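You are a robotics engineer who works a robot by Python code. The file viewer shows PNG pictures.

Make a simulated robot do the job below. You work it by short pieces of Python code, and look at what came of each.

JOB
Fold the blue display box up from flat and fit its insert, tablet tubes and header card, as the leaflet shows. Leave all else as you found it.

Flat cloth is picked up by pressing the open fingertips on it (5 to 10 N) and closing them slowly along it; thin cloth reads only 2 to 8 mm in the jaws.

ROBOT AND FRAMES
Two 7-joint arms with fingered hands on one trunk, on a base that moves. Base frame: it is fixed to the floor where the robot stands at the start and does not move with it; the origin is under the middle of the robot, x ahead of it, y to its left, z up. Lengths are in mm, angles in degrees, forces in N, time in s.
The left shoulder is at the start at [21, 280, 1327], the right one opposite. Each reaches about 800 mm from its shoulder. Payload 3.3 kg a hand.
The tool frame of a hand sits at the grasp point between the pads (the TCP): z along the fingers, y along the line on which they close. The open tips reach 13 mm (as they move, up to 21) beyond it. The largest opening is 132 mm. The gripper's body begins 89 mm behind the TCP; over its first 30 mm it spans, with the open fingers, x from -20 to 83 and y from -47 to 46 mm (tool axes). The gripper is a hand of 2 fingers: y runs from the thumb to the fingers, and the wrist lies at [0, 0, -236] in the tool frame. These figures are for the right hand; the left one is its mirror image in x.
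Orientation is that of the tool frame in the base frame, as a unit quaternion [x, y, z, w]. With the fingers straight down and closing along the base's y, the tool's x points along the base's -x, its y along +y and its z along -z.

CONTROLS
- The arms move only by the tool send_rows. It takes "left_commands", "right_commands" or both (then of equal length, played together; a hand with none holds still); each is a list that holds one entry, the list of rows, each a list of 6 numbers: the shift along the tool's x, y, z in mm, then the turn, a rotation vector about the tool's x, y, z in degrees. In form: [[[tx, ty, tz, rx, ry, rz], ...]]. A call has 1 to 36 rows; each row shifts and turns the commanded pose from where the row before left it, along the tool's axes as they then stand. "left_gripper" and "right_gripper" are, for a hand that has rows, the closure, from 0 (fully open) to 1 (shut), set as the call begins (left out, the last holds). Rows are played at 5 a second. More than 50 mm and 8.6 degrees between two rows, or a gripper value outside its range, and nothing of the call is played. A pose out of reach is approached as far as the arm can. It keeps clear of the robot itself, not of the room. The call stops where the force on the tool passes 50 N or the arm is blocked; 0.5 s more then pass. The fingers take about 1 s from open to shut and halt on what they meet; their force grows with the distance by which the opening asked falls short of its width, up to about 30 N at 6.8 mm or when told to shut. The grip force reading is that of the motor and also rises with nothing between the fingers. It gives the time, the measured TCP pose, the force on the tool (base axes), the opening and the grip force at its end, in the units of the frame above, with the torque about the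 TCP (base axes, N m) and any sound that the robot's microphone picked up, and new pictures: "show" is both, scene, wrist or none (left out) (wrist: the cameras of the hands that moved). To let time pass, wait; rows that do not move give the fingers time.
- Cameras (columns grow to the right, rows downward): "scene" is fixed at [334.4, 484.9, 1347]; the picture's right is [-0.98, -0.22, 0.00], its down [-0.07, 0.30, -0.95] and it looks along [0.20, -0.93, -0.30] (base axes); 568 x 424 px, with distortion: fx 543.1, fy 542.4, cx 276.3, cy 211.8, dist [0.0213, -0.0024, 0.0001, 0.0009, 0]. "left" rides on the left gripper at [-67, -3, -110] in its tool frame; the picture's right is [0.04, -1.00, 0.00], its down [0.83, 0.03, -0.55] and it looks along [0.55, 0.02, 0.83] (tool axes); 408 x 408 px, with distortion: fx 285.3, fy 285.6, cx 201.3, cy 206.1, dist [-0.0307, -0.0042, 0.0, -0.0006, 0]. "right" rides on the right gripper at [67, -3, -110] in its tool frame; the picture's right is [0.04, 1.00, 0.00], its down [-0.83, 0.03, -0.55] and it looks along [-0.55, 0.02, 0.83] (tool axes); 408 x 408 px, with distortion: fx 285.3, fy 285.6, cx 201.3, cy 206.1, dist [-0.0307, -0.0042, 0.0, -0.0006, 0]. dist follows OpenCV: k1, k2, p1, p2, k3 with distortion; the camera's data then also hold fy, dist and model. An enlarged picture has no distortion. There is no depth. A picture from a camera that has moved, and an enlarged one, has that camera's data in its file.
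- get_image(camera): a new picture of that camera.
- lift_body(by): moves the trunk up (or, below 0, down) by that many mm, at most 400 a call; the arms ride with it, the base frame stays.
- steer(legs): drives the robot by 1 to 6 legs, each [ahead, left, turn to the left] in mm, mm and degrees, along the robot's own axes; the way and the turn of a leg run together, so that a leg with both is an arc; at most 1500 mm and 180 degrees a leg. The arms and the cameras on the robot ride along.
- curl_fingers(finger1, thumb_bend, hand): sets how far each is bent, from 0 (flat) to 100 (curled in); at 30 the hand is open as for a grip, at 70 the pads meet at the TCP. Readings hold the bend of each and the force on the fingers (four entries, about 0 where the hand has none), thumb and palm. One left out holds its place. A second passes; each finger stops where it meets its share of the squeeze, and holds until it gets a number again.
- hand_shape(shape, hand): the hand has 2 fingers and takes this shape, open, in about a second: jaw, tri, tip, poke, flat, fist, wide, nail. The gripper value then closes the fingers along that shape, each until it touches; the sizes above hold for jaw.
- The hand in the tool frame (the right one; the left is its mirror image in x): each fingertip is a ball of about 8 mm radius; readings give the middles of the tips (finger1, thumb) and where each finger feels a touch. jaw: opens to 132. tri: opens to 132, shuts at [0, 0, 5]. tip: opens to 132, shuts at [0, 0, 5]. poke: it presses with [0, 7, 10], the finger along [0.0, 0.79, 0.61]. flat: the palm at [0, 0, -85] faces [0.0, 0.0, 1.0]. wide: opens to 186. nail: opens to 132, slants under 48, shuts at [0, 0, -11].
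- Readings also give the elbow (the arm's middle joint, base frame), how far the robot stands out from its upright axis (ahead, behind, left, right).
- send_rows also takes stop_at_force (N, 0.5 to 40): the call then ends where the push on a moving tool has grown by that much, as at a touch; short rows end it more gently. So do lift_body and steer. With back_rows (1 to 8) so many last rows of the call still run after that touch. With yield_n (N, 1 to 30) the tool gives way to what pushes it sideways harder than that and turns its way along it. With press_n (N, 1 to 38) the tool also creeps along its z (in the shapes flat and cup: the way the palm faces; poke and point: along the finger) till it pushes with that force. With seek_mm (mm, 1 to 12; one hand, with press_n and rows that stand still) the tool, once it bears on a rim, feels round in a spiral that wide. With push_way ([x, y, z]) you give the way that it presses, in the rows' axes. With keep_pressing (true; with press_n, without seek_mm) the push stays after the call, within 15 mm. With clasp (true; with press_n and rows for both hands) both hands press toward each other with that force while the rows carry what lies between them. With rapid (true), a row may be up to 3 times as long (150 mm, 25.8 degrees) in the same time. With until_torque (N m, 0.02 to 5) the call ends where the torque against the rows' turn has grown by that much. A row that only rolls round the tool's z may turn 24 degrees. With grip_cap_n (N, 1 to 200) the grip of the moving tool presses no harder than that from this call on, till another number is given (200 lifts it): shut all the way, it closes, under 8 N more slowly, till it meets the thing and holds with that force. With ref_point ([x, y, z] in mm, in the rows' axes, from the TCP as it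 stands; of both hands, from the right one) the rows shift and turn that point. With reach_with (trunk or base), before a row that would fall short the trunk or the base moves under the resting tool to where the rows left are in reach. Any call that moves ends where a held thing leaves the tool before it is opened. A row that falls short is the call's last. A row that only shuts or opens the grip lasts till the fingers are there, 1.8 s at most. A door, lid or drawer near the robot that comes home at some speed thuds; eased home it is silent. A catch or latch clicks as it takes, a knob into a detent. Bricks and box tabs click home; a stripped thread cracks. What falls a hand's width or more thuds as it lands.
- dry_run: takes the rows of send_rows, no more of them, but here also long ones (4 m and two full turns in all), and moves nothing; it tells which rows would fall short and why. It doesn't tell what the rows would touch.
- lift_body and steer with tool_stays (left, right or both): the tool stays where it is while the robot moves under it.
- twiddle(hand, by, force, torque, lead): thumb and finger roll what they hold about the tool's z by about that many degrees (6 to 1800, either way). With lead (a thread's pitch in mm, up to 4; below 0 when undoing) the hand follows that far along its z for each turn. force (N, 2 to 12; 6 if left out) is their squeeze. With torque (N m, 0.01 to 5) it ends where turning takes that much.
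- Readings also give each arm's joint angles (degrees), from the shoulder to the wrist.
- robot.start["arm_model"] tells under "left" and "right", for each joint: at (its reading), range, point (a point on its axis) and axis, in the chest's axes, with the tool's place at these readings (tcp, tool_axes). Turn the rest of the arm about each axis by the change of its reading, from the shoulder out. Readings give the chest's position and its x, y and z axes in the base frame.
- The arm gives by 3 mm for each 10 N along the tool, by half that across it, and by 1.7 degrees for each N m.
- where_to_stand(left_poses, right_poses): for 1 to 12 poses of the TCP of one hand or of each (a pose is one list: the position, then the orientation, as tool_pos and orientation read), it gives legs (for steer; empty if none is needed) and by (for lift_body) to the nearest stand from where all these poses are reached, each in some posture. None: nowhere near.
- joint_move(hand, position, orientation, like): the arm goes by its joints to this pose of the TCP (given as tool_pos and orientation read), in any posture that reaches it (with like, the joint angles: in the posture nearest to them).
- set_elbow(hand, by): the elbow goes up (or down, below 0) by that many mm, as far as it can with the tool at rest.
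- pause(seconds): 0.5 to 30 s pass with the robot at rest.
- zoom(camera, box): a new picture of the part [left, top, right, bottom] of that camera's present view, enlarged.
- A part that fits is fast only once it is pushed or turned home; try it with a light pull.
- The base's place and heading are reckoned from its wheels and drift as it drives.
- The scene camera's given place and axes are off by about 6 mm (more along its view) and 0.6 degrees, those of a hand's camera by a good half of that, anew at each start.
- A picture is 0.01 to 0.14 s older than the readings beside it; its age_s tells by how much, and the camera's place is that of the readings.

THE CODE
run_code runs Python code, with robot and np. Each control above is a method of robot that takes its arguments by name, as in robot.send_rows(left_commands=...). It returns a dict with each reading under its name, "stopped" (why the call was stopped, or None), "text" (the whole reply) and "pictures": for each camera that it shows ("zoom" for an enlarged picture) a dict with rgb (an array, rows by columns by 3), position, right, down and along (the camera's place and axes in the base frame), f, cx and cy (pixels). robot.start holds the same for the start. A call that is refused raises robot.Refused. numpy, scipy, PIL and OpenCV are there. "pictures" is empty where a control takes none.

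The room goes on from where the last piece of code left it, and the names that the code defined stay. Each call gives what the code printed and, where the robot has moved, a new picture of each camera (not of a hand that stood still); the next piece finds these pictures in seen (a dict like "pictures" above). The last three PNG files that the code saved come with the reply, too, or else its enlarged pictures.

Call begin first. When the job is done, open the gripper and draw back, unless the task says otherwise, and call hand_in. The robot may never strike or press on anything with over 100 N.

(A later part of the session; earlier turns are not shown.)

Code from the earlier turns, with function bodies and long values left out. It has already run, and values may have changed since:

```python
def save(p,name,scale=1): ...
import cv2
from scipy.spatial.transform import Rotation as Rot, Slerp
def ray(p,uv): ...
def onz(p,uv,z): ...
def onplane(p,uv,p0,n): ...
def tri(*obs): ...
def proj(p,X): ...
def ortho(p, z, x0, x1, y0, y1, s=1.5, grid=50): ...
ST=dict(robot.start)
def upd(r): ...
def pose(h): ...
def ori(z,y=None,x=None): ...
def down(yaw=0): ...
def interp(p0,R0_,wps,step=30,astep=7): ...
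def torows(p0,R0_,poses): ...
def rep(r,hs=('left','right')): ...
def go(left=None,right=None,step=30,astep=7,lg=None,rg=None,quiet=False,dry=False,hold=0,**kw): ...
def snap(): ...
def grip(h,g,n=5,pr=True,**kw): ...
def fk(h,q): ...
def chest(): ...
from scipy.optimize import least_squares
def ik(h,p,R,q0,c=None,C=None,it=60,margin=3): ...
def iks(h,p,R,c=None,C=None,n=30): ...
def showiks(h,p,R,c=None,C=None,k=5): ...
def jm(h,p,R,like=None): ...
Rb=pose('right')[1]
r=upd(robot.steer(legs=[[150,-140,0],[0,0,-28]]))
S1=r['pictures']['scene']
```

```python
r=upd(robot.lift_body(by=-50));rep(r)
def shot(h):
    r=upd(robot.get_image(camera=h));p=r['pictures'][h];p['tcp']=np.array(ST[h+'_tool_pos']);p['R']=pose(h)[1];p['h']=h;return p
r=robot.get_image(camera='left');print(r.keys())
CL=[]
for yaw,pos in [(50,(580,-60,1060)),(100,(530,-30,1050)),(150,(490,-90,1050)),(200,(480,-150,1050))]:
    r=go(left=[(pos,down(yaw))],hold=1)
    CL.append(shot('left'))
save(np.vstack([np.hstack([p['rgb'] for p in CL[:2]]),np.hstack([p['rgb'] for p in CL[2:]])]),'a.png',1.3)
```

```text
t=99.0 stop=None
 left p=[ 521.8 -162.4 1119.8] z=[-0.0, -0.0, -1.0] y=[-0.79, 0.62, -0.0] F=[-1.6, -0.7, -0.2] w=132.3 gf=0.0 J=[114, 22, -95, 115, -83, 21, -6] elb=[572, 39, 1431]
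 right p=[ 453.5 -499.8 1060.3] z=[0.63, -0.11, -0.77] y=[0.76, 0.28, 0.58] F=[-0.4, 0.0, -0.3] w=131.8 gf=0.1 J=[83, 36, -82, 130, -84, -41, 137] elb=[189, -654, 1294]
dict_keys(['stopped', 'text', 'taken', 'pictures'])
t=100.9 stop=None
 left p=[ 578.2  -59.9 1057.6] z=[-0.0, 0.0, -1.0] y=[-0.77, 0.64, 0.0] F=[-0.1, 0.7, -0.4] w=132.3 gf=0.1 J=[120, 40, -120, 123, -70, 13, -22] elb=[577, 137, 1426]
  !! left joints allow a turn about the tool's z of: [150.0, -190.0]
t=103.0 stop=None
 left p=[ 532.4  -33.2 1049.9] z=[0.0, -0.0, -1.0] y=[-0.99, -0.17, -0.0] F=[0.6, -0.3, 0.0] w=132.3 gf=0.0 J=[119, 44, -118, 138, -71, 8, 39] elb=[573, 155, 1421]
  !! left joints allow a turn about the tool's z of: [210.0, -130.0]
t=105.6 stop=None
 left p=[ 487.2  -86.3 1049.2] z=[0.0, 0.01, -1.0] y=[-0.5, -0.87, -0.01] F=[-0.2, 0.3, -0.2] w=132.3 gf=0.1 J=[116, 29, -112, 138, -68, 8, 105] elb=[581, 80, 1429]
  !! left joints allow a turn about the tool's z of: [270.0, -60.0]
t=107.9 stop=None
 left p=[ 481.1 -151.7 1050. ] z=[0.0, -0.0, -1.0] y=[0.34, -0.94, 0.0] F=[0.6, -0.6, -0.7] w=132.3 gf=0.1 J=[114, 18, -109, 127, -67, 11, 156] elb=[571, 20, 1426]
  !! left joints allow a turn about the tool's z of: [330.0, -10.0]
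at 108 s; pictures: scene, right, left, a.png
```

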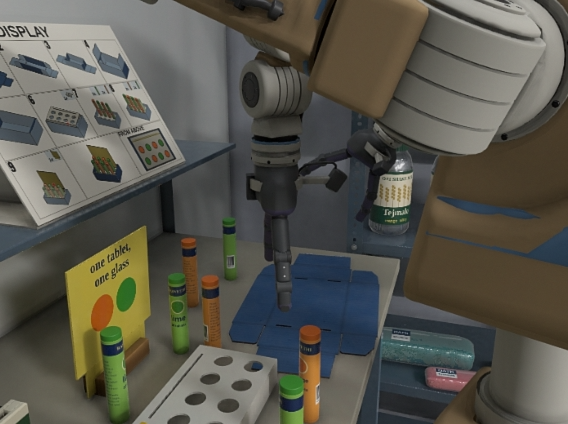

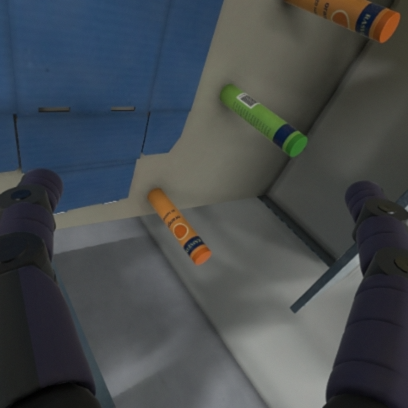

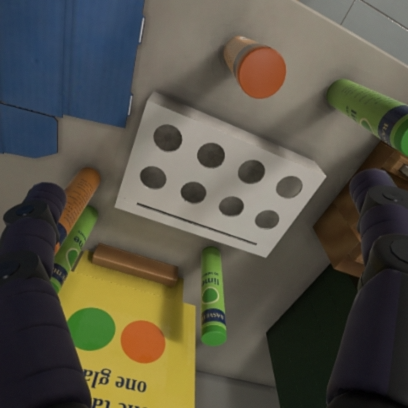

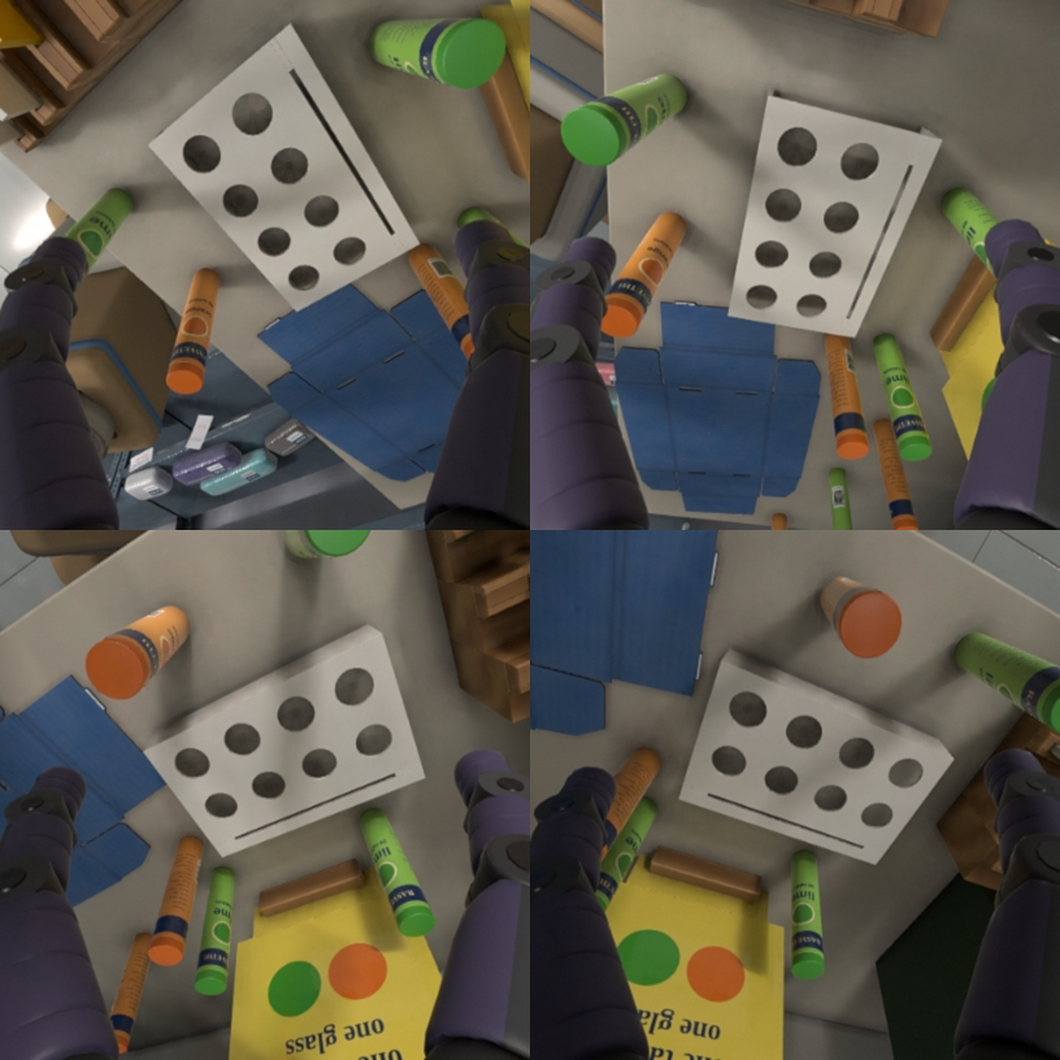

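```python
def camR(p): return np.stack([p['right'],p['down'],p['along']],1)
for p in CL:
    print(p['R'].inv().apply(p['position']-p['tcp']).round(2).tolist(), (p['R'].as_matrix().T@camR(p)).round(3).tolist())
def holefit(p,c,z,r=14.5):
    # refine a circle centre on plane z by radial edge search in the rectified picture
    s=4;c=np.array(c,float)
    for it in range(3):
        im=ortho(p,z,c[0]-25,c[0]+25,c[1]-25,c[1]+25,s,0).astype('f4').mean(2)
        pts=[]
        for a in np.linspace(0,2*np.pi,48,endpoint=False):
            rr=np.arange(8,21,0.25);xx=25*s-rr*np.sin(a)*s-.5;yy=25*s-rr*np.cos(a)*s-.5
            v=cv2.remap(im,xx[None].astype('f4'),yy[None].astype('f4'),cv2.INTER_LINEAR)[0]
            g=np.convolve(np.gradient(v),np.ones(5)/5,'same');k=np.argmax(g[3:-3])+3
            pts.append([c[0]+rr[k]*np.cos(a),c[1]+rr[k]*np.sin(a)])
        pts=np.array(pts)
        f=least_squares(lambda x:np.hypot(*(pts-x[:2]).T)-x[2],[*c,r],loss='cauchy',f_scale=0.4);c=f.x[:2]
    return c,f.x[2]
x,e=tri((CL[0],(202/1.3,153/1.3)),(CL[1],((797-530)/1.3,146/1.3)),(CL[2],(354/1.3,(686-530)/1.3)),(CL[3],((905-530)/1.3,(772-530)/1.3)));print(x,e)
save(np.hstack([ortho(p,x[2],440,660,-230,20,1.6) for p in CL]),'a.png')
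```

```text
[-67.17, -5.57, -109.28] [[0.04, 0.833, 0.552], [-0.999, 0.033, 0.023], [0.001, -0.553, 0.833]]
[-67.18, -1.92, -109.5] [[0.038, 0.834, 0.551], [-0.999, 0.032, 0.02], [-0.001, -0.551, 0.834]]
[-64.76, -2.83, -110.89] [[0.039, 0.833, 0.552], [-0.999, 0.032, 0.022], [0.0, -0.553, 0.833]]
[-66.24, -2.54, -110.97] [[0.041, 0.832, 0.554], [-0.999, 0.035, 0.023], [-0.0, -0.554, 0.832]]
[536.8 -38.4 892.6] [3.5 0.2 1.7 2.1]
at 108 s; pictures: a.png
```

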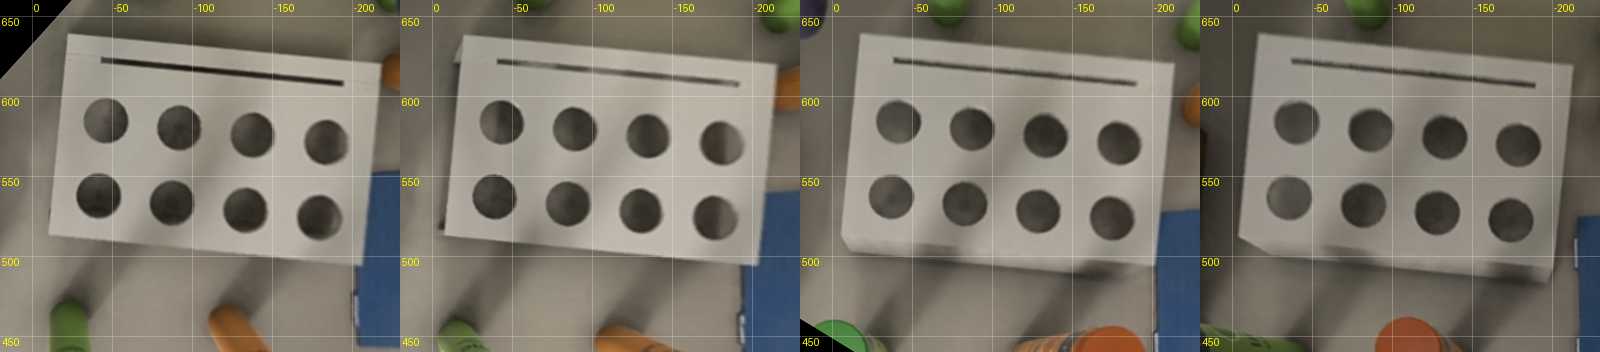

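```python
H0=[np.array([537-4.6*i+47*j,-38-46*i-4.5*j]) for j in(0,1) for i in range(4)]
def holeobs(p,z=892.6):
    o=[]
    for c in H0:
        cc,rr=holefit(p,c,z);o.append(proj(p,[*cc,z])[0])
    return np.array(o)
def corr(p,x):
    q=dict(p);M=camR(p);q['position']=np.array(p['position'])+M@x[:3];M=M@Rot.from_rotvec(np.radians(x[3:6])).as_matrix()
    q['right'],q['down'],q['along']=M.T;return q
OL=[holeobs(p) for p in CL]
def res(x):
    P=np.c_[x[6:22].reshape(8,2),np.full(8,x[22])]
    return np.r_[np.concatenate([(proj(corr(p,x[:6]),P)-o).ravel() for p,o in zip(CL,OL)]),x[:3]/3*1.5,x[3:6]/0.35*1.5]
f=least_squares(res,np.r_[np.zeros(6),np.ravel(H0),892]);print(f.x.round(2).tolist(),np.std(f.fun))
print(f.fun[:64].reshape(4,8,2).mean(1))
print([holefit(CL[1],c,f.x[22])[1].round(1) for c in H0])
r=go(left=[((500,-100,1050),down(120))])
for i in range(4):
    r=upd(robot.pause(seconds=0.5));print(r['t'],r['left_tool_pos'],r['chest position'],r['chest axes'][2])
```

```text
[-1.62, 0.47, 0.47, 0.03, -0.1, -0.22, 535.32, -39.6, 531.07, -85.29, 526.66, -130.81, 522.34, -176.64, 581.86, -44.07, 577.58, -89.62, 573.34, -135.22, 568.99, -180.97, 894.19] 0.5344542797611068
[[-0.8 -0.1]
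 [ 0.8  0.4]
 [-0.1  0.3]
 [ 0.  -0.7]]
[np.float64(13.7), np.float64(13.8), np.float64(13.5), np.float64(13.7), np.float64(13.6), np.float64(13.6), np.float64(13.5), np.float64(13.7)]
t=110.8 stop=None
 left p=[ 498.5 -100.3 1050.1] z=[-0.01, -0.0, -1.0] y=[-0.86, -0.5, 0.01] F=[0.4, 0.0, -0.4] w=132.3 gf=0.1 J=[117, 28, -114, 134, -66, 10, 71] elb=[574, 72, 1430]
  !! left joints allow a turn about the tool's z of: [240.0, -100.0]
111.3 [498.7, -100.0, 1049.9] [160.1, -150.4, 1320.9] [0.0072, -0.004, 1.0]
111.8 [498.7, -100.1, 1050.0] [160.1, -150.4, 1320.9] [0.0071, -0.004, 1.0]
112.3 [498.7, -100.1, 1050.0] [160.1, -150.4, 1320.9] [0.0071, -0.004, 1.0]
112.8 [498.7, -100.1, 1050.0] [160.1, -150.4, 1320.9] [0.0071, -0.004, 1.0]
at 113 s; pictures: scene, left
```

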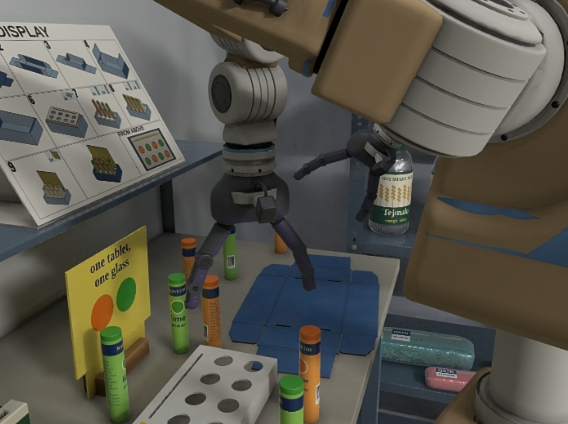

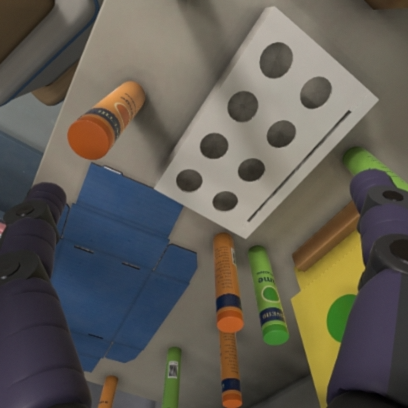

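```python
CX={'left':f.x[:6].copy(),'right':np.zeros(6)}
CLc=[corr(p,CX['left']) for p in CL]
def shot(h,wait=0.6):
    if wait: upd(robot.pause(seconds=wait))
    p=robot.get_image(camera=h)['pictures'][h]
    if h!='scene':
        p=corr(p,CX[h]);p['tcp']=np.array(ST[h+'_tool_pos']);p['R']=pose(h)[1]
    return p
def zshot(h,box):
    p=robot.zoom(camera=h,box=[int(b) for b in box])['pictures']['zoom']
    return corr(p,CX[h]) if h!='scene' else p
k=lambda i,u,v:(CLc[i],((u-530*(i%2)+.5)/1.3-.5,(v-530*(i//2)+.5)/1.3-.5))
print(tri(k(0,184,376),k(1,620,316),k(2,115,667),k(3,869,623)))
print(tri(k(0,473,53),k(2,418,921),k(3,808,965)))
print(tri(k(1,852,446),k(2,166,950)))
print(tri(k(1,916,448),k(2,211,982)))
print(onz(*k(1,591,135),985))
save(np.hstack([ortho(p,985,380,720,-300,50,1.5) for p in CLc[1:4]]),'a.png')
```

```text
(array([ 433.6, -134.4,  982.4]), array([0.2, 0.8, 1. , 0.8]))
(array([684.3, -76.6, 984.5]), array([1.8, 1.6, 0.3]))
(array([ 611.6, -254.5,  983.9]), array([0.4, 0.4]))
(array([ 667.2, -251.8,  983.5]), array([0.5, 0.5]))
[435.2 -21.6 985. ]
at 113 s; pictures: a.png
```

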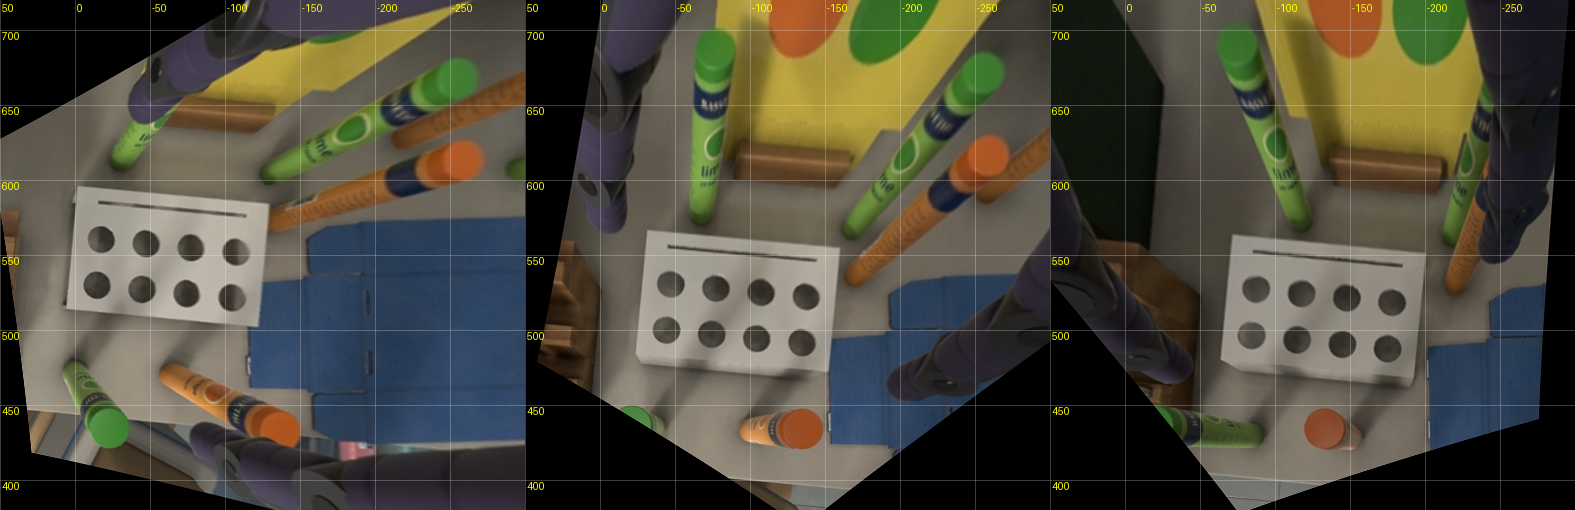

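```python
r=upd(robot.lift_body(by=110));rep(r)
r=go(left=[((434,-134.5,1060),down(85)),((434,-134.5,1005),down(85))],lg=0.55)
p=shot('left');print(p['tcp'])
save(ortho(p,984,390,480,-180,-90,6,10),'a.png')
```

```text
t=114.6 stop=None
 left p=[ 500.8  -99.4 1159.7] z=[-0.01, 0.0, -1.0] y=[-0.86, -0.5, 0.0] F=[-0.4, -1.1, -0.3] w=132.3 gf=0.1 J=[102, 31, -95, 133, -83, 8, 70] elb=[595, 79, 1486]
 right p=[ 452.8 -500.3 1169.3] z=[0.63, -0.11, -0.77] y=[0.76, 0.28, 0.58] F=[0.0, 0.1, 0.3] w=131.8 gf=0.0 J=[82, 36, -82, 130, -84, -41, 136] elb=[188, -656, 1402]
t=116.8 stop=None
 left p=[ 431.9 -135.7 1005.6] z=[0.0, -0.0, -1.0] y=[-1.0, 0.08, -0.0] F=[-0.8, -0.3, 0.3] w=59.0 gf=0.1 J=[88, 10, -119, 122, -66, -18, 43] elb=[575, -24, 1394]
  !! left joints allow a turn about the tool's z of: [220.0, -130.0]
[ 432.6 -135.3 1005.2]
at 117 s; pictures: scene, right, left, a.png
```

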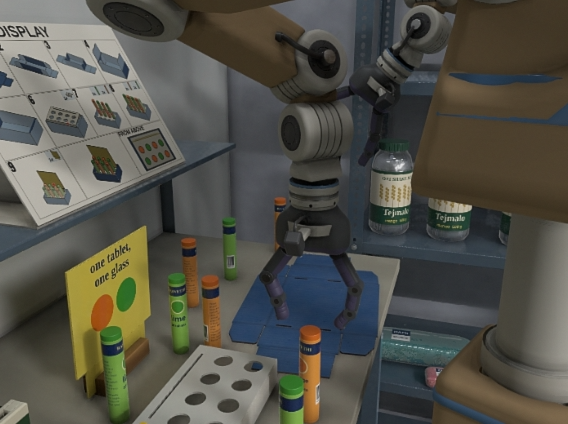

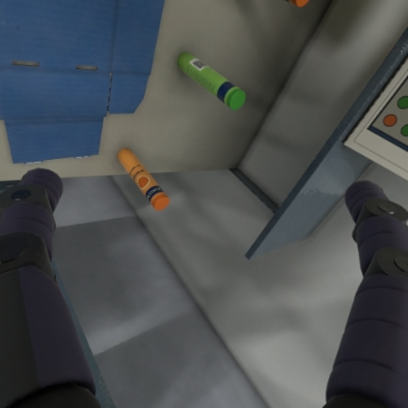

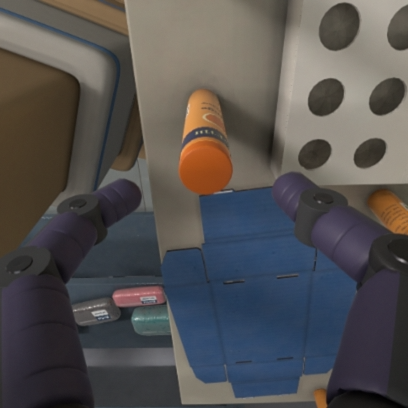

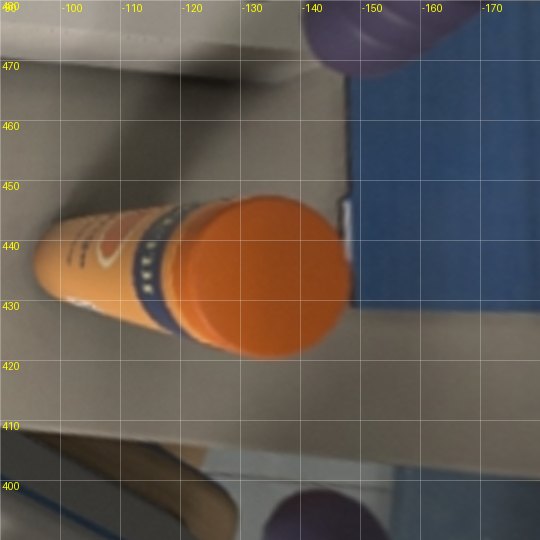

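```python
def settle(t=0.5): return upd(robot.pause(seconds=t))
def fine(h,p,R,tol=0.7,n=2,**kw):
    for i in range(n+1):
        settle();q,Q=pose(h)
        if (np.linalg.norm(q-p)<tol and np.degrees((Q.inv()*R).magnitude())<0.4) or i==n:break
        r=go(**{h:[(p,R)]},quiet=True,**kw)
        if r['stopped']:break
    return q
print(fine('left',np.array([434,-134.7,1000]),down(85)))
r=go(left=[((434,-134.7,968),down(85))],step=12,stop_at_force=4)
grip('left',0.72,3)
grip('left',0.87,6,grip_cap_n=10)
r=go(left=[((434,-134.7,985),down(85))],step=8)
```

```text
[ 434.6 -134.5 1001.5]
t=121.8 stop=None
 left p=[ 435.5 -134.9  967.4] z=[-0.01, -0.01, -1.0] y=[-1.0, 0.08, 0.01] F=[0.0, -0.1, -0.1] w=59.5 gf=0.0 J=[81, 11, -122, 115, -62, -22, 34] elb=[572, -16, 1368]
  !! left joints allow a turn about the tool's z of: [210.0, -140.0]
left 0.72 t 123.2 [[-0.6, 25.7, 5.1], [0.7, -27.0, 4.8]] [59.0, 59.0] 36.6 0.0 [0.1, 0.1, 0.0, 0.0, 0.1, 0.0] None
left 0.87 t 125.2 [[-0.2, 18.3, 4.7], [-0.4, -21.3, 4.0]] [64.0, 62.0] 24.0 10.3 [8.3, 0.1, 0.0, 0.0, 8.4, 0.0] None
t=126.2 stop=None
 left p=[ 434.2 -134.9  986.1] z=[0.0, 0.0, -1.0] y=[-1.0, 0.09, 0.0] F=[-0.6, -1.0, -0.8] w=24.0 gf=10.4 J=[84, 10, -120, 118, -64, -20, 38] elb=[568, -22, 1382]
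  !! left joints allow a turn about the tool's z of: [210.0, -130.0]
at 126 s; pictures: scene, left
```

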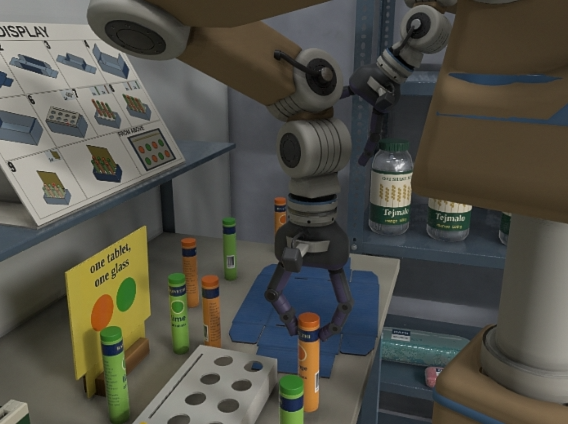

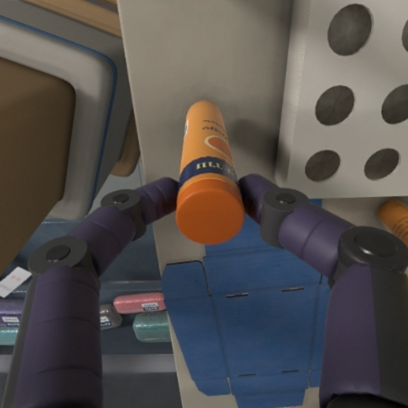

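```python
w=[((434,-135,1030),down(85)),((660,-188,1030),down(85)),((660,-188,980),down(85))]
go(left=w,dry=True)
r=go(left=w,step=20)
r=go(left=[((660,-188,960),down(85))],step=2.5,stop_at_force=2.5)
settle();print(pose('left')[0],ST['left_force'])
```

```text
every row is in reach
left fingertips at the last pose, as now bent (base frame): [[641.0, -185.0, 975.0], [680.0, -188.0, 976.0]]
t=130.4 stop=None
 left p=[ 658.4 -187.6  978.6] z=[0.0, 0.0, -1.0] y=[-1.0, 0.09, -0.0] F=[-1.0, 0.1, -0.8] w=24.0 gf=10.2 J=[85, 9, -124, 60, -56, 12, -11] elb=[571, -28, 1384]
  !! left joints allow a turn about the tool's z of: [170.0, -210.0]
t=132.4 stop=stopped in row 8 (left hand): the force on the tool changed by as much as was asked; the commanded pose now lies on the row's line, as far along as the tool got
 left p=[ 659.7 -188.2  966.7] z=[-0.0, 0.0, -1.0] y=[-1.0, 0.08, 0.0] F=[-0.5, 1.0, -0.4] w=23.9 gf=9.8 J=[83, 8, -125, 56, -55, 14, -12] elb=[564, -30, 1376]
  !! left joints allow a turn about the tool's z of: [170.0, -360.0] | stopped in row 8 (left hand): the force on the tool changed by as much as was asked; the commanded pose now lies on the row's line, as far along as the tool got
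[ 659.7 -188.1  966.7] [0.4, 0.4, -0.1]
at 133 s; pictures: scene, left
```

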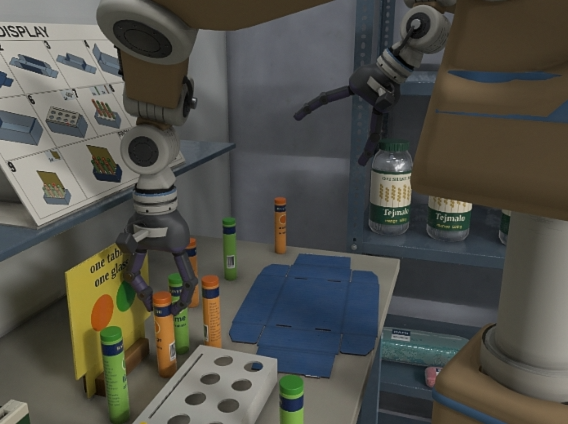

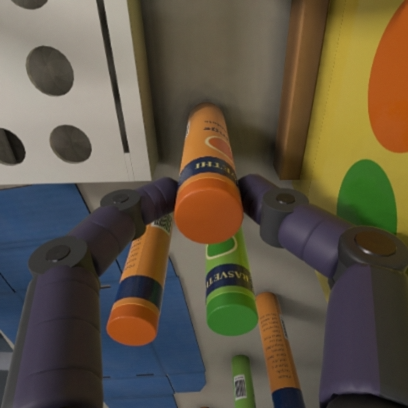

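```python
grip('left',0.68,4)
r=go(left=[((660,-188,1025),down(85))],step=15)
w=[((520,-100,1030),down(85)),((435,-21.6,1030),down(85)),((435,-21.6,1003),down(85))]
go(left=w,dry=True)
r=go(left=w,lg=0.55)
p=shot('left');print(p['tcp'])
save(ortho(p,984,390,480,-70,20,6,10),'a.png')
```

```text
left 0.68 t 135.2 [[0.0, 29.0, 4.8], [0.2, -28.8, 3.7]] [57.0, 57.0] 42.2 0.1 [0.0, 0.0, 0.1, 0.1, 0.1, 0.0] None
t=136.5 stop=None
 left p=[ 659.1 -187.1 1025.1] z=[-0.0, -0.0, -1.0] y=[-1.0, 0.09, -0.0] F=[-0.5, 0.0, 0.1] w=42.2 gf=0.1 J=[91, 12, -121, 66, -61, 13, -10] elb=[575, -16, 1421]
  !! left joints allow a turn about the tool's z of: [180.0, -200.0]
every row is in reach
left fingertips at the last pose, as now bent (base frame): [[408.0, -21.0, 996.0], [465.0, -26.0, 998.0]]
t=139.8 stop=None
 left p=[ 435.9  -23.1 1000.9] z=[-0.0, -0.0, -1.0] y=[-1.0, 0.08, 0.0] F=[-0.5, 0.2, 0.6] w=58.7 gf=0.1 J=[84, 30, -125, 139, -67, -32, 37] elb=[595, 77, 1378]
  !! left joints allow a turn about the tool's z of: [200.0, -130.0]
[ 435.9  -23.1 1001. ]
at 140 s; pictures: scene, left, a.png
```

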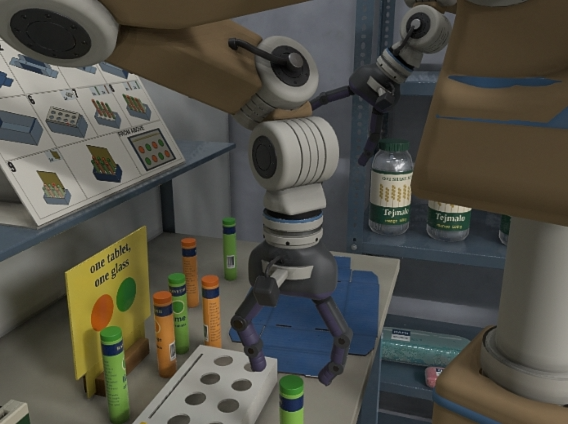

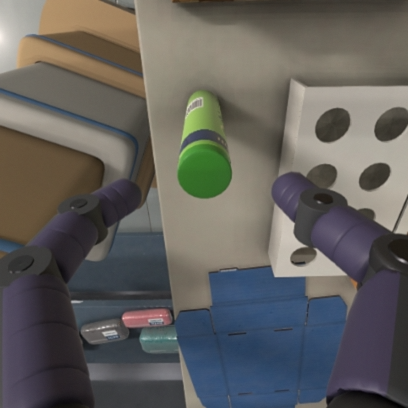

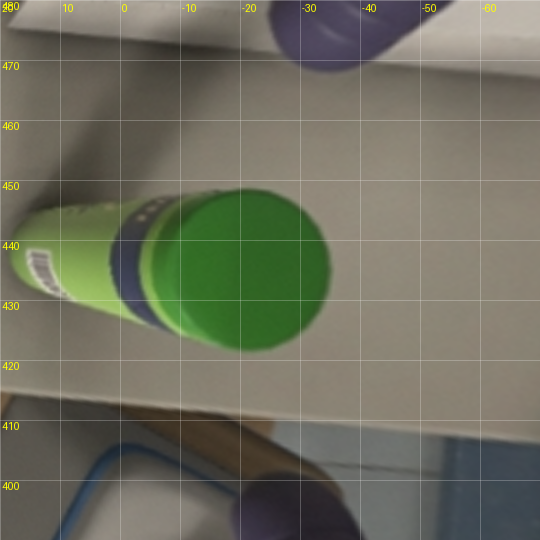

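```python
print(fine('left',np.array([435,-21.5,998]),down(85)))
r=go(left=[((435,-21.5,968),down(85))],step=12,stop_at_force=4)
grip('left',0.72,3)
r=grip('left',0.87,6,grip_cap_n=10)
assert 21<r['left_grip_width']<27
r=go(left=[((435,-21.5,985),down(85))],step=8)
w=[((435,-21.5,1030),down(85)),((560,-110,1030),down(85)),((666,-131,1030),down(85)),((666,-131,980),down(85))]
r=go(left=w,step=20)
r=go(left=[((666,-131,960),down(85))],step=2.5,stop_at_force=2.5)
```

```text
[434.9 -22.  996.3]
t=144.7 stop=None
 left p=[435.5 -22.8 968.3] z=[-0.0, 0.0, -1.0] y=[-1.0, 0.09, 0.0] F=[-0.3, 0.1, -0.1] w=58.7 gf=0.0 J=[78, 32, -126, 132, -63, -35, 29] elb=[589, 89, 1352]
  !! left joints allow a turn about the tool's z of: [200.0, -140.0]
left 0.72 t 146.3 [[1.0, 26.2, 5.5], [0.3, -27.3, 5.0]] [59.0, 59.0] 37.0 0.1 [0.1, 0.0, 0.0, 0.1, 0.0, 0.0] None
left 0.87 t 148.3 [[-0.4, 18.1, 5.1], [0.0, -20.9, 4.3]] [64.0, 62.0] 23.1 9.6 [8.7, 0.1, 0.1, 0.0, 8.7, 0.0] None
t=149.4 stop=None
 left p=[435.6 -19.8 986.4] z=[0.0, 0.0, -1.0] y=[-1.0, 0.09, -0.0] F=[0.4, -0.4, -1.4] w=23.1 gf=9.8 J=[80, 31, -125, 136, -66, -34, 33] elb=[591, 82, 1365]
  !! left joints allow a turn about the tool's z of: [200.0, -140.0]
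t=154.5 stop=None
 left p=[ 666.7 -132.1  977.8] z=[0.0, -0.01, -1.0] y=[-1.0, 0.08, -0.0] F=[-0.1, 0.3, -1.0] w=23.1 gf=9.2 J=[84, 21, -120, 70, -57, 5, -14] elb=[585, 29, 1391]
  !! left joints allow a turn about the tool's z of: [170.0, -210.0]
t=156.4 stop=stopped in row 7 (left hand): the force on the tool changed by as much as was asked; the commanded pose now lies on the row's line, as far along as the tool got
 left p=[ 665.9 -132.2  968.2] z=[-0.0, -0.0, -1.0] y=[-1.0, 0.09, 0.0] F=[-0.8, 0.5, -0.8] w=23.5 gf=10.2 J=[83, 20, -121, 67, -56, 6, -16] elb=[583, 26, 1384]
  !! left joints allow a turn about the tool's z of: [170.0, -210.0] | stopped in row 7 (left hand): the force on the tool changed by as much as was asked; the commanded pose now lies on the row's line, as far along as the tool got
at 156 s; pictures: scene, left
```

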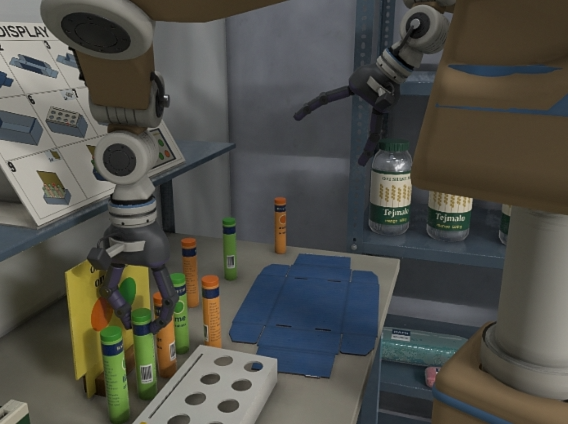

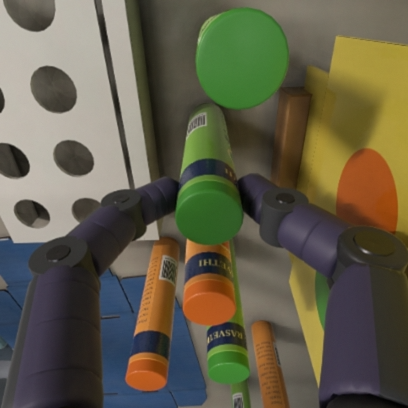

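```python
grip('left',0.68,4)
r=go(left=[((666,-132,1030),down(85)),((520,-250,1060),down(85))],step=20)
r=upd(robot.lift_body(by=-130));rep(r)
```

```text
left 0.68 t 157.9 [[-0.4, 28.8, 5.2], [-0.5, -30.1, 4.8]] [57.0, 57.0] 42.4 0.0 [0.0, 0.0, 0.0, 0.0, 0.0, 0.0] None
t=161.3 stop=None
 left p=[ 520.2 -249.2 1061.2] z=[-0.0, 0.0, -1.0] y=[-1.0, 0.09, 0.0] F=[0.2, -0.1, -0.4] w=42.4 gf=0.1 J=[91, 2, -111, 86, -69, 2, 17] elb=[554, -61, 1442]
  !! left joints allow a turn about the tool's z of: [210.0, -160.0]
t=163.5 stop=None
 left p=[ 518.9 -249.6  932.5] z=[0.0, -0.0, -1.0] y=[-1.0, 0.09, -0.0] F=[-0.6, 0.4, 0.1] w=42.4 gf=0.0 J=[82, 4, -98, 82, -81, -7, 12] elb=[555, -51, 1274]
 right p=[ 453.1 -501.8 1040.8] z=[0.63, -0.11, -0.77] y=[0.76, 0.28, 0.58] F=[-0.8, 0.2, -0.8] w=131.8 gf=0.0 J=[77, 37, -80, 129, -84, -44, 133] elb=[186, -653, 1270]
at 163 s; pictures: scene, right, left
```

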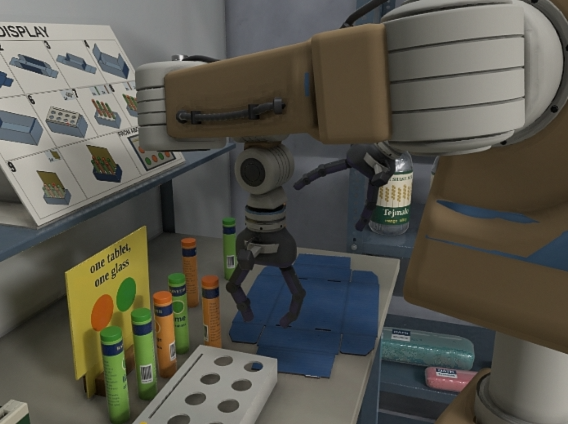

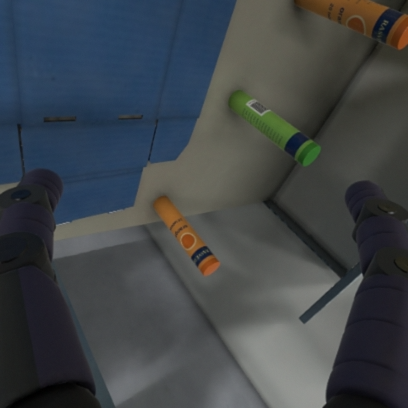

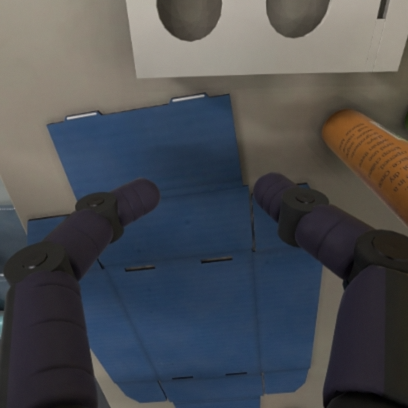

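```python
r=go(left=[((475,-260,960),down(90)),((475,-330,1010),down(90))],quiet=True)
grip('left',0,3,pr=False)
A=shot('left')
r=go(left=[((440,-230,1010),down(90))],quiet=True)
B=shot('left')
r=go(right=[((440,-470,1040),down(-60))],dry=True)
save(ortho(A,860,320,640,-740,-200,2,20),'a.png');save(ortho(B,860,320,640,-740,-200,2,20),'b.png')
```

```text
every row is in reach
right fingertips at the last pose, as now bent (base frame): [[505.0, -432.0, 1037.0], [376.0, -506.0, 1037.0]]
at 170 s; pictures: scene, left, a.png, b.png
```

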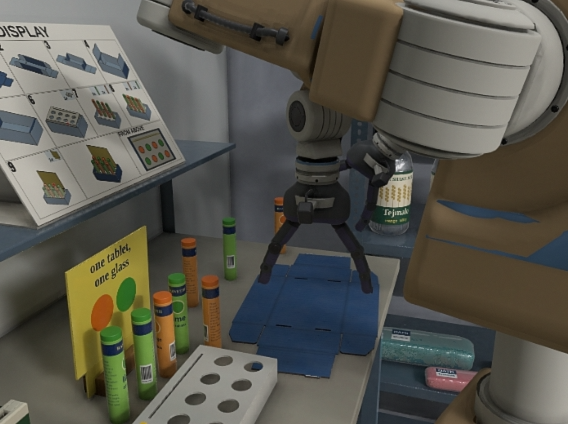

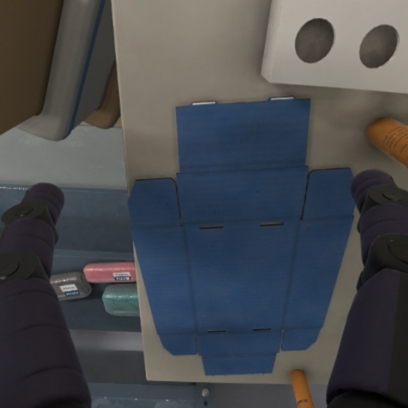

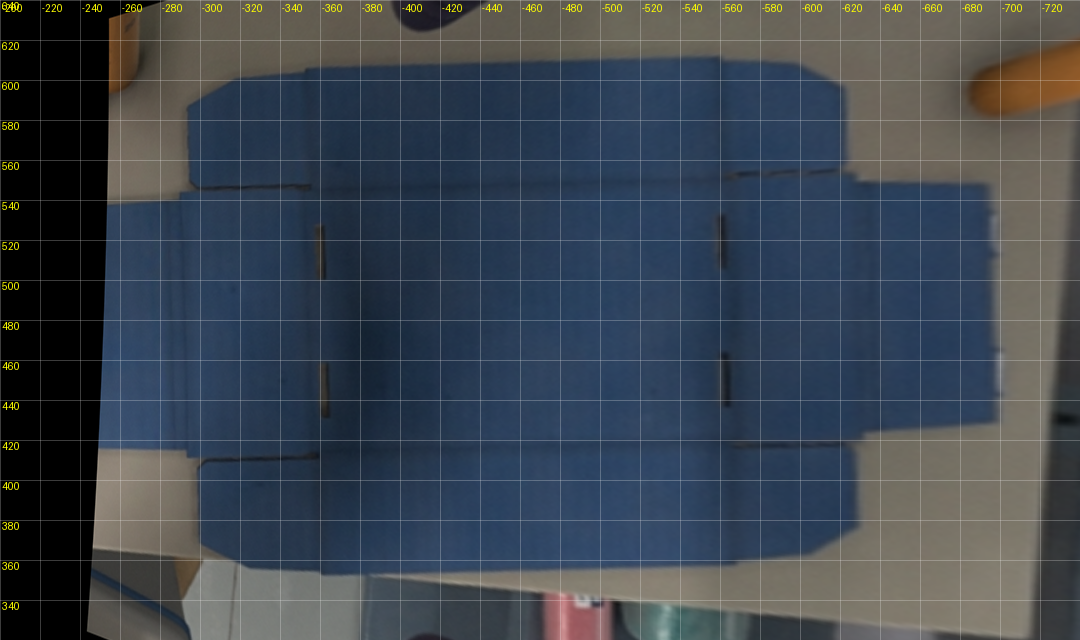

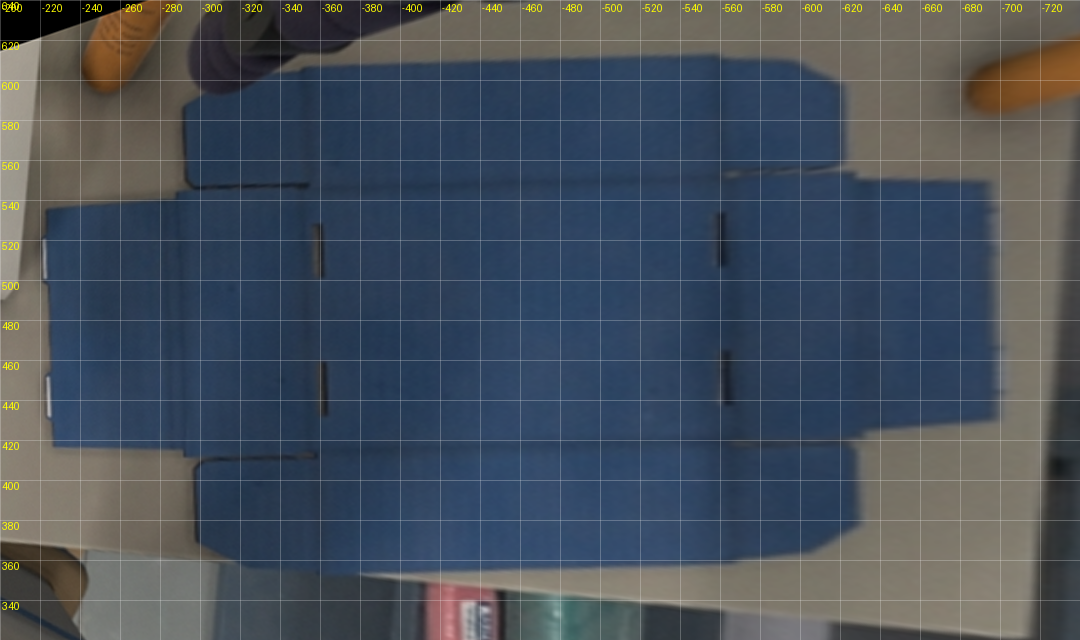

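```python
def tilt(yaw,d,ang):
    # hand with yaw, fingers leaning by ang toward horizontal direction d
    d=np.array([d[0],d[1],0.]);d/=np.linalg.norm(d)
    return Rot.from_rotvec(np.cross([0,0,-1],d)*np.radians(ang))*down(yaw)
RL=tilt(90,(0,-1),20);print(RL.as_matrix().round(2))
grip('left',0.45,3)
w=[((481,-385,930),RL),((481,-385,885),RL)]
go(left=w+[((481,-385,870),RL)],dry=True)
r=go(left=w)
r=go(left=[((481,-385,865),RL)],step=2.5,stop_at_force=3)
settle();print(pose('left')[0],ST['left_force'],ST['left_fingertips'],ST['left_finger forces'])
```

```text
[[-0.  -1.   0. ]
 [-0.9  0.  -0.3]
 [ 0.3 -0.  -0.9]]
left 0.45 t 171.6 [[0.4, 43.2, 4.3], [0.5, -45.0, 5.2]] [48.0, 48.0] 72.4 0.1 [0.0, 0.0, 0.0, 0.0, 0.0, 0.0] None
every row is in reach
left fingertips at the last pose, as now bent (base frame): [[436.0, -386.0, 865.0], [525.0, -386.0, 865.0]]
t=174.0 stop=None
 left p=[ 480.1 -385.4  883.3] z=[-0.0, -0.35, -0.94] y=[-1.0, -0.0, 0.01] F=[0.3, 0.4, 0.2] w=72.5 gf=0.0 J=[83, -9, -119, 72, -42, -6, 21] elb=[516, -103, 1266]
  !! left joints allow a turn about the tool's z of: [70.0, -210.0]
t=176.3 stop=stopped in row 8 (left hand): the force on the tool changed by as much as was asked; the commanded pose now lies on the row's line, as far along as the tool got
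 left p=[ 480.8 -384.8  869.3] z=[0.0, -0.34, -0.94] y=[-1.0, 0.01, -0.0] F=[-0.3, 0.4, 0.5] w=72.7 gf=0.0 J=[81, -10, -120, 69, -41, -6, 19] elb=[515, -105, 1259]
  !! left joints allow a turn about the tool's z of: [70.0, -210.0] | stopped in row 8 (left hand): the force on the tool changed by as much as was asked; the commanded pose now lies on the row's line, as far along as the tool got
[ 480.7 -384.8  869.4] [-0.1, 0.5, 0.5] [[0.4, 43.2, 4.3], [0.5, -45.0, 5.2]] [0.2, 0.0, 0.1, 0.0, 0.0, 0.0]
at 177 s; pictures: scene, left
```

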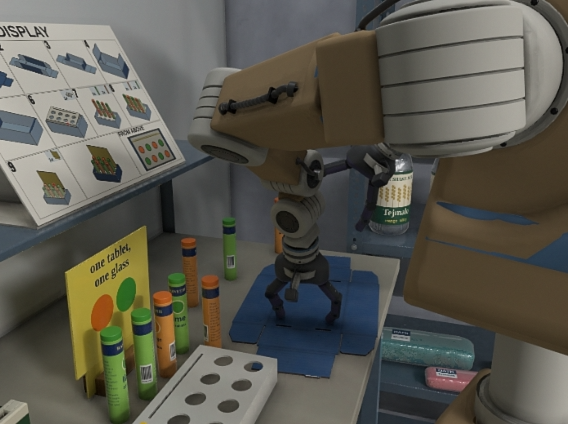

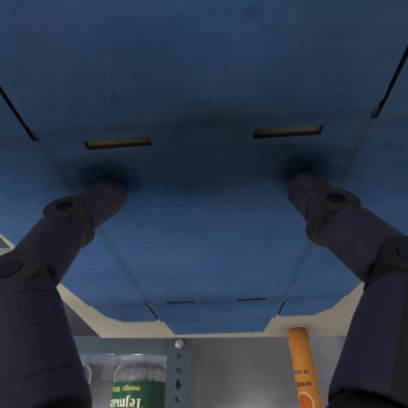

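```python
ZB=857;ZT=854
def pw(h,d=(0,0,-1)): return [float(a) for a in pose(h)[1].inv().apply(np.array(d,float))]
def press(h,N,n=4,d=(0,0,-1),keep=True,pr=True):
    r=upd(robot.send_rows(**{h+'_commands':[[[0]*6]*n]},press_n=N,push_way=pw(h,d),keep_pressing=keep))
    if pr: rep(r,[h])
    return r
press('left',5,keep=False)
p0,R0_=pose('left')
r=go(left=[(p0+[-30,0,0],R0_)],step=6,press_n=5,push_way=pw('left'))
```

```text
t=177.8 stop=None
 left p=[ 480.2 -384.1  868.2] z=[-0.0, -0.34, -0.94] y=[-1.0, 0.0, 0.0] F=[0.9, 1.4, 4.5] w=72.7 gf=0.0 J=[81, -10, -120, 69, -41, -6, 19] elb=[514, -107, 1254]
  !! left joints allow a turn about the tool's z of: [70.0, -210.0]
t=179.2 stop=None
 left p=[ 451.4 -383.5  867.5] z=[-0.0, -0.34, -0.94] y=[-1.0, 0.01, -0.0] F=[1.4, -0.3, 3.1] w=74.6 gf=0.1 J=[80, -12, -119, 73, -43, -10, 22] elb=[507, -114, 1252]
  !! left joints allow a turn about the tool's z of: [50.0, -200.0]
at 179 s; pictures: scene, left
```

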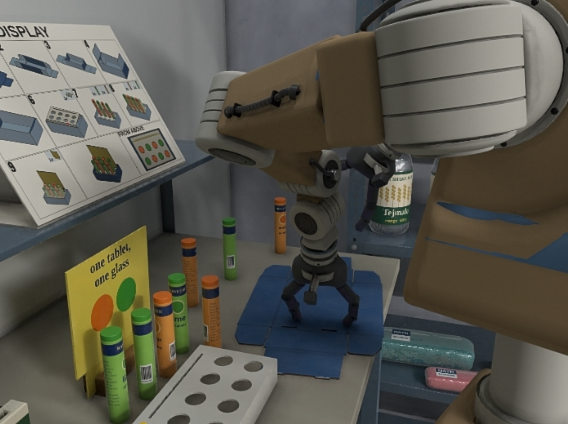

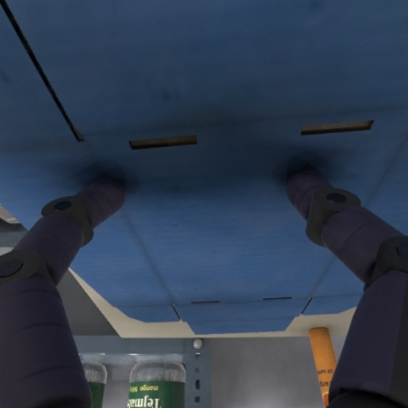

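```python
p0,R0_=pose('left')
r=go(left=[(p0+[0,0,15],RL)],quiet=True)
grip('left',0,3)
RL=tilt(90,(0,-1),28)
r=go(left=[((490,-388,885),RL)],quiet=True)
r=go(left=[((490,-388,862),RL)],step=2.5,stop_at_force=3)
press('left',5,keep=False)
A=shot('left',0)
p0,R0_=pose('left')
r=go(left=[(p0+[-20,0,0],R0_)],step=5,press_n=5,push_way=pw('left'))
B=shot('left',0)
save(np.hstack([ortho(P,ZB,320,640,-560,-300,2,20) for P in (A,B)]),'a.png')
```

```text
left 0 t 181.4 [[0.1, 73.9, 4.6], [0.4, -74.1, 4.7]] [30.0, 31.0] 130.7 0.1 [0.0, 0.0, 0.0, 0.0, 0.1, 0.0] None
t=185.0 stop=stopped in row 10 (left hand): the force on the tool changed by as much as was asked; the commanded pose now lies on the row's line, as far along as the tool got
 left p=[ 489.1 -388.8  864.4] z=[-0.0, -0.47, -0.88] y=[-1.0, -0.0, 0.0] F=[0.0, -0.3, 0.3] w=130.7 gf=0.0 J=[78, -3, -120, 76, -32, -13, 14] elb=[535, -76, 1242]
  !! left joints allow a turn about the tool's z of: [200.0, -230.0] | stopped in row 10 (left hand): the force on the tool changed by as much as was asked; the commanded pose now lies on the row's line, as far along as the tool got
t=186.1 stop=None
 left p=[ 489.2 -389.2  864. ] z=[0.0, -0.47, -0.88] y=[-1.0, -0.01, -0.0] F=[0.1, -0.2, 5.4] w=131.4 gf=0.0 J=[78, -3, -120, 75, -31, -13, 14] elb=[535, -75, 1240]
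  !! left joints allow a turn about the tool's z of: [200.0, -230.0]
t=187.4 stop=None
 left p=[ 470.1 -388.1  864.6] z=[-0.0, -0.47, -0.88] y=[-1.0, -0.0, 0.0] F=[1.1, 0.2, 5.0] w=130.4 gf=0.0 J=[77, -4, -119, 78, -32, -16, 15] elb=[533, -78, 1240]
  !! left joints allow a turn about the tool's z of: [210.0, -230.0]
at 187 s; pictures: scene, left, a.png
```

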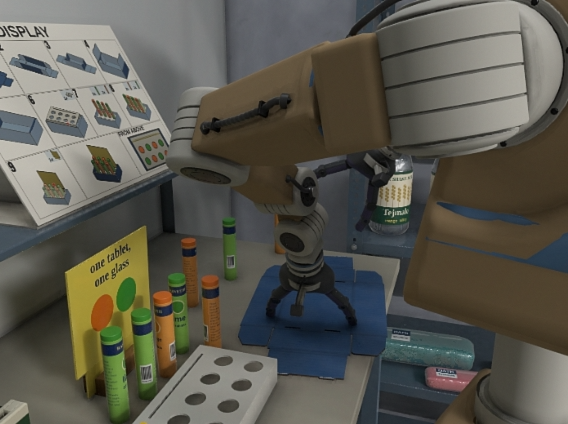

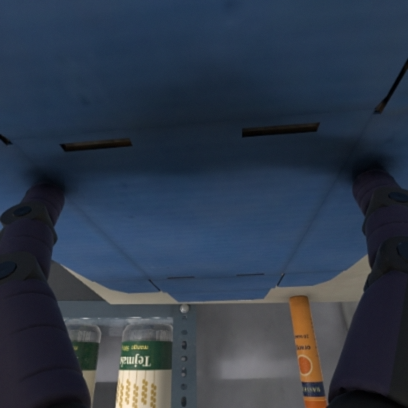

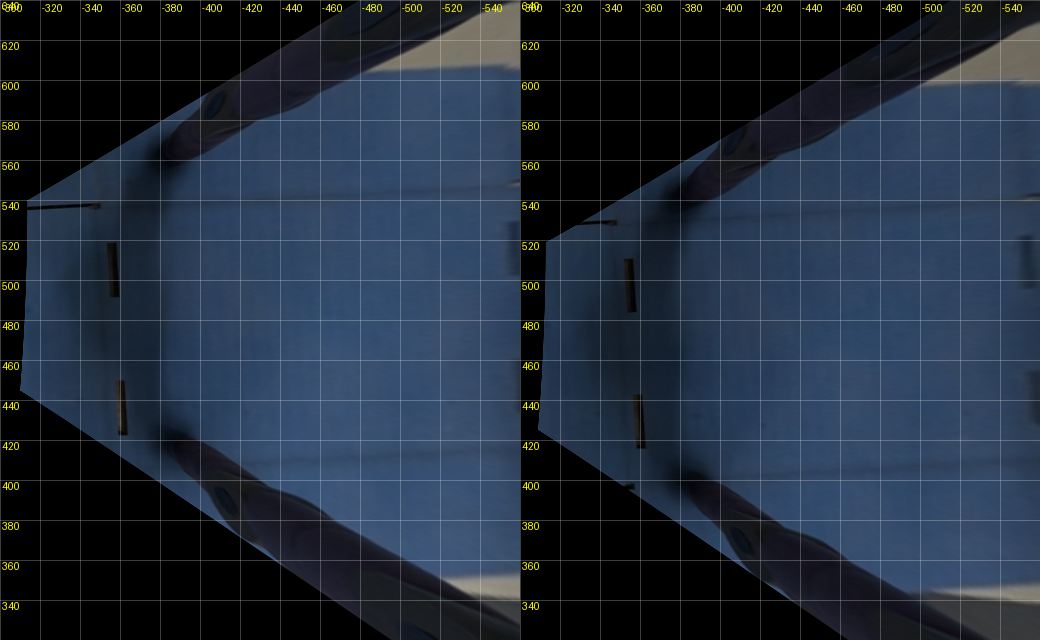

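```python
p0,R0_=pose('left')
r=go(left=[(p0+[0,0,12],RL),((505,-388,876),RL)],quiet=True)
r=go(left=[((505,-388,858),RL)],step=2.5,stop_at_force=3)
press('left',12,keep=False)
A=shot('left',0)
p0,R0_=pose('left')
r=go(left=[(p0+[-30,0,0],R0_)],step=3,press_n=12,push_way=pw('left'));print(r['left_finger forces'],r['left_fingertips'])
B=shot('left',0)
save(np.hstack([ortho(P,ZB,320,640,-560,-300,2,20) for P in (A,B)]),'a.png')
```

```text
t=190.2 stop=stopped in row 6 (left hand): the force on the tool changed by as much as was asked; the commanded pose now lies on the row's line, as far along as the tool got
 left p=[ 503.9 -387.7  865.6] z=[-0.0, -0.46, -0.89] y=[-1.0, 0.0, -0.0] F=[0.4, 0.1, 0.6] w=132.1 gf=0.1 J=[78, -2, -119, 72, -32, -10, 11] elb=[536, -70, 1243]
  !! left joints allow a turn about the tool's z of: [200.0, -230.0] | stopped in row 6 (left hand): the force on the tool changed by as much as was asked; the commanded pose now lies on the row's line, as far along as the tool got
t=191.3 stop=None
 left p=[ 505.1 -386.9  865. ] z=[-0.0, -0.47, -0.88] y=[-1.0, 0.0, 0.0] F=[-0.6, 1.4, 10.6] w=131.5 gf=0.1 J=[78, -2, -119, 72, -32, -10, 11] elb=[537, -73, 1240]
  !! left joints allow a turn about the tool's z of: [200.0, -240.0]
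t=193.8 stop=None
 left p=[ 477.  -388.4  865.4] z=[0.0, -0.47, -0.88] y=[-1.0, -0.0, -0.0] F=[5.0, 0.3, 12.4] w=131.6 gf=0.1 J=[77, -3, -118, 77, -33, -15, 14] elb=[533, -77, 1235]
  !! left joints allow a turn about the tool's z of: [210.0, -230.0]
[6.1, 0.0, 0.1, 0.0, 5.3, 0.0] [[-0.5, 74.6, 5.2], [0.7, -75.5, 4.9]]
at 194 s; pictures: scene, left, a.png
```

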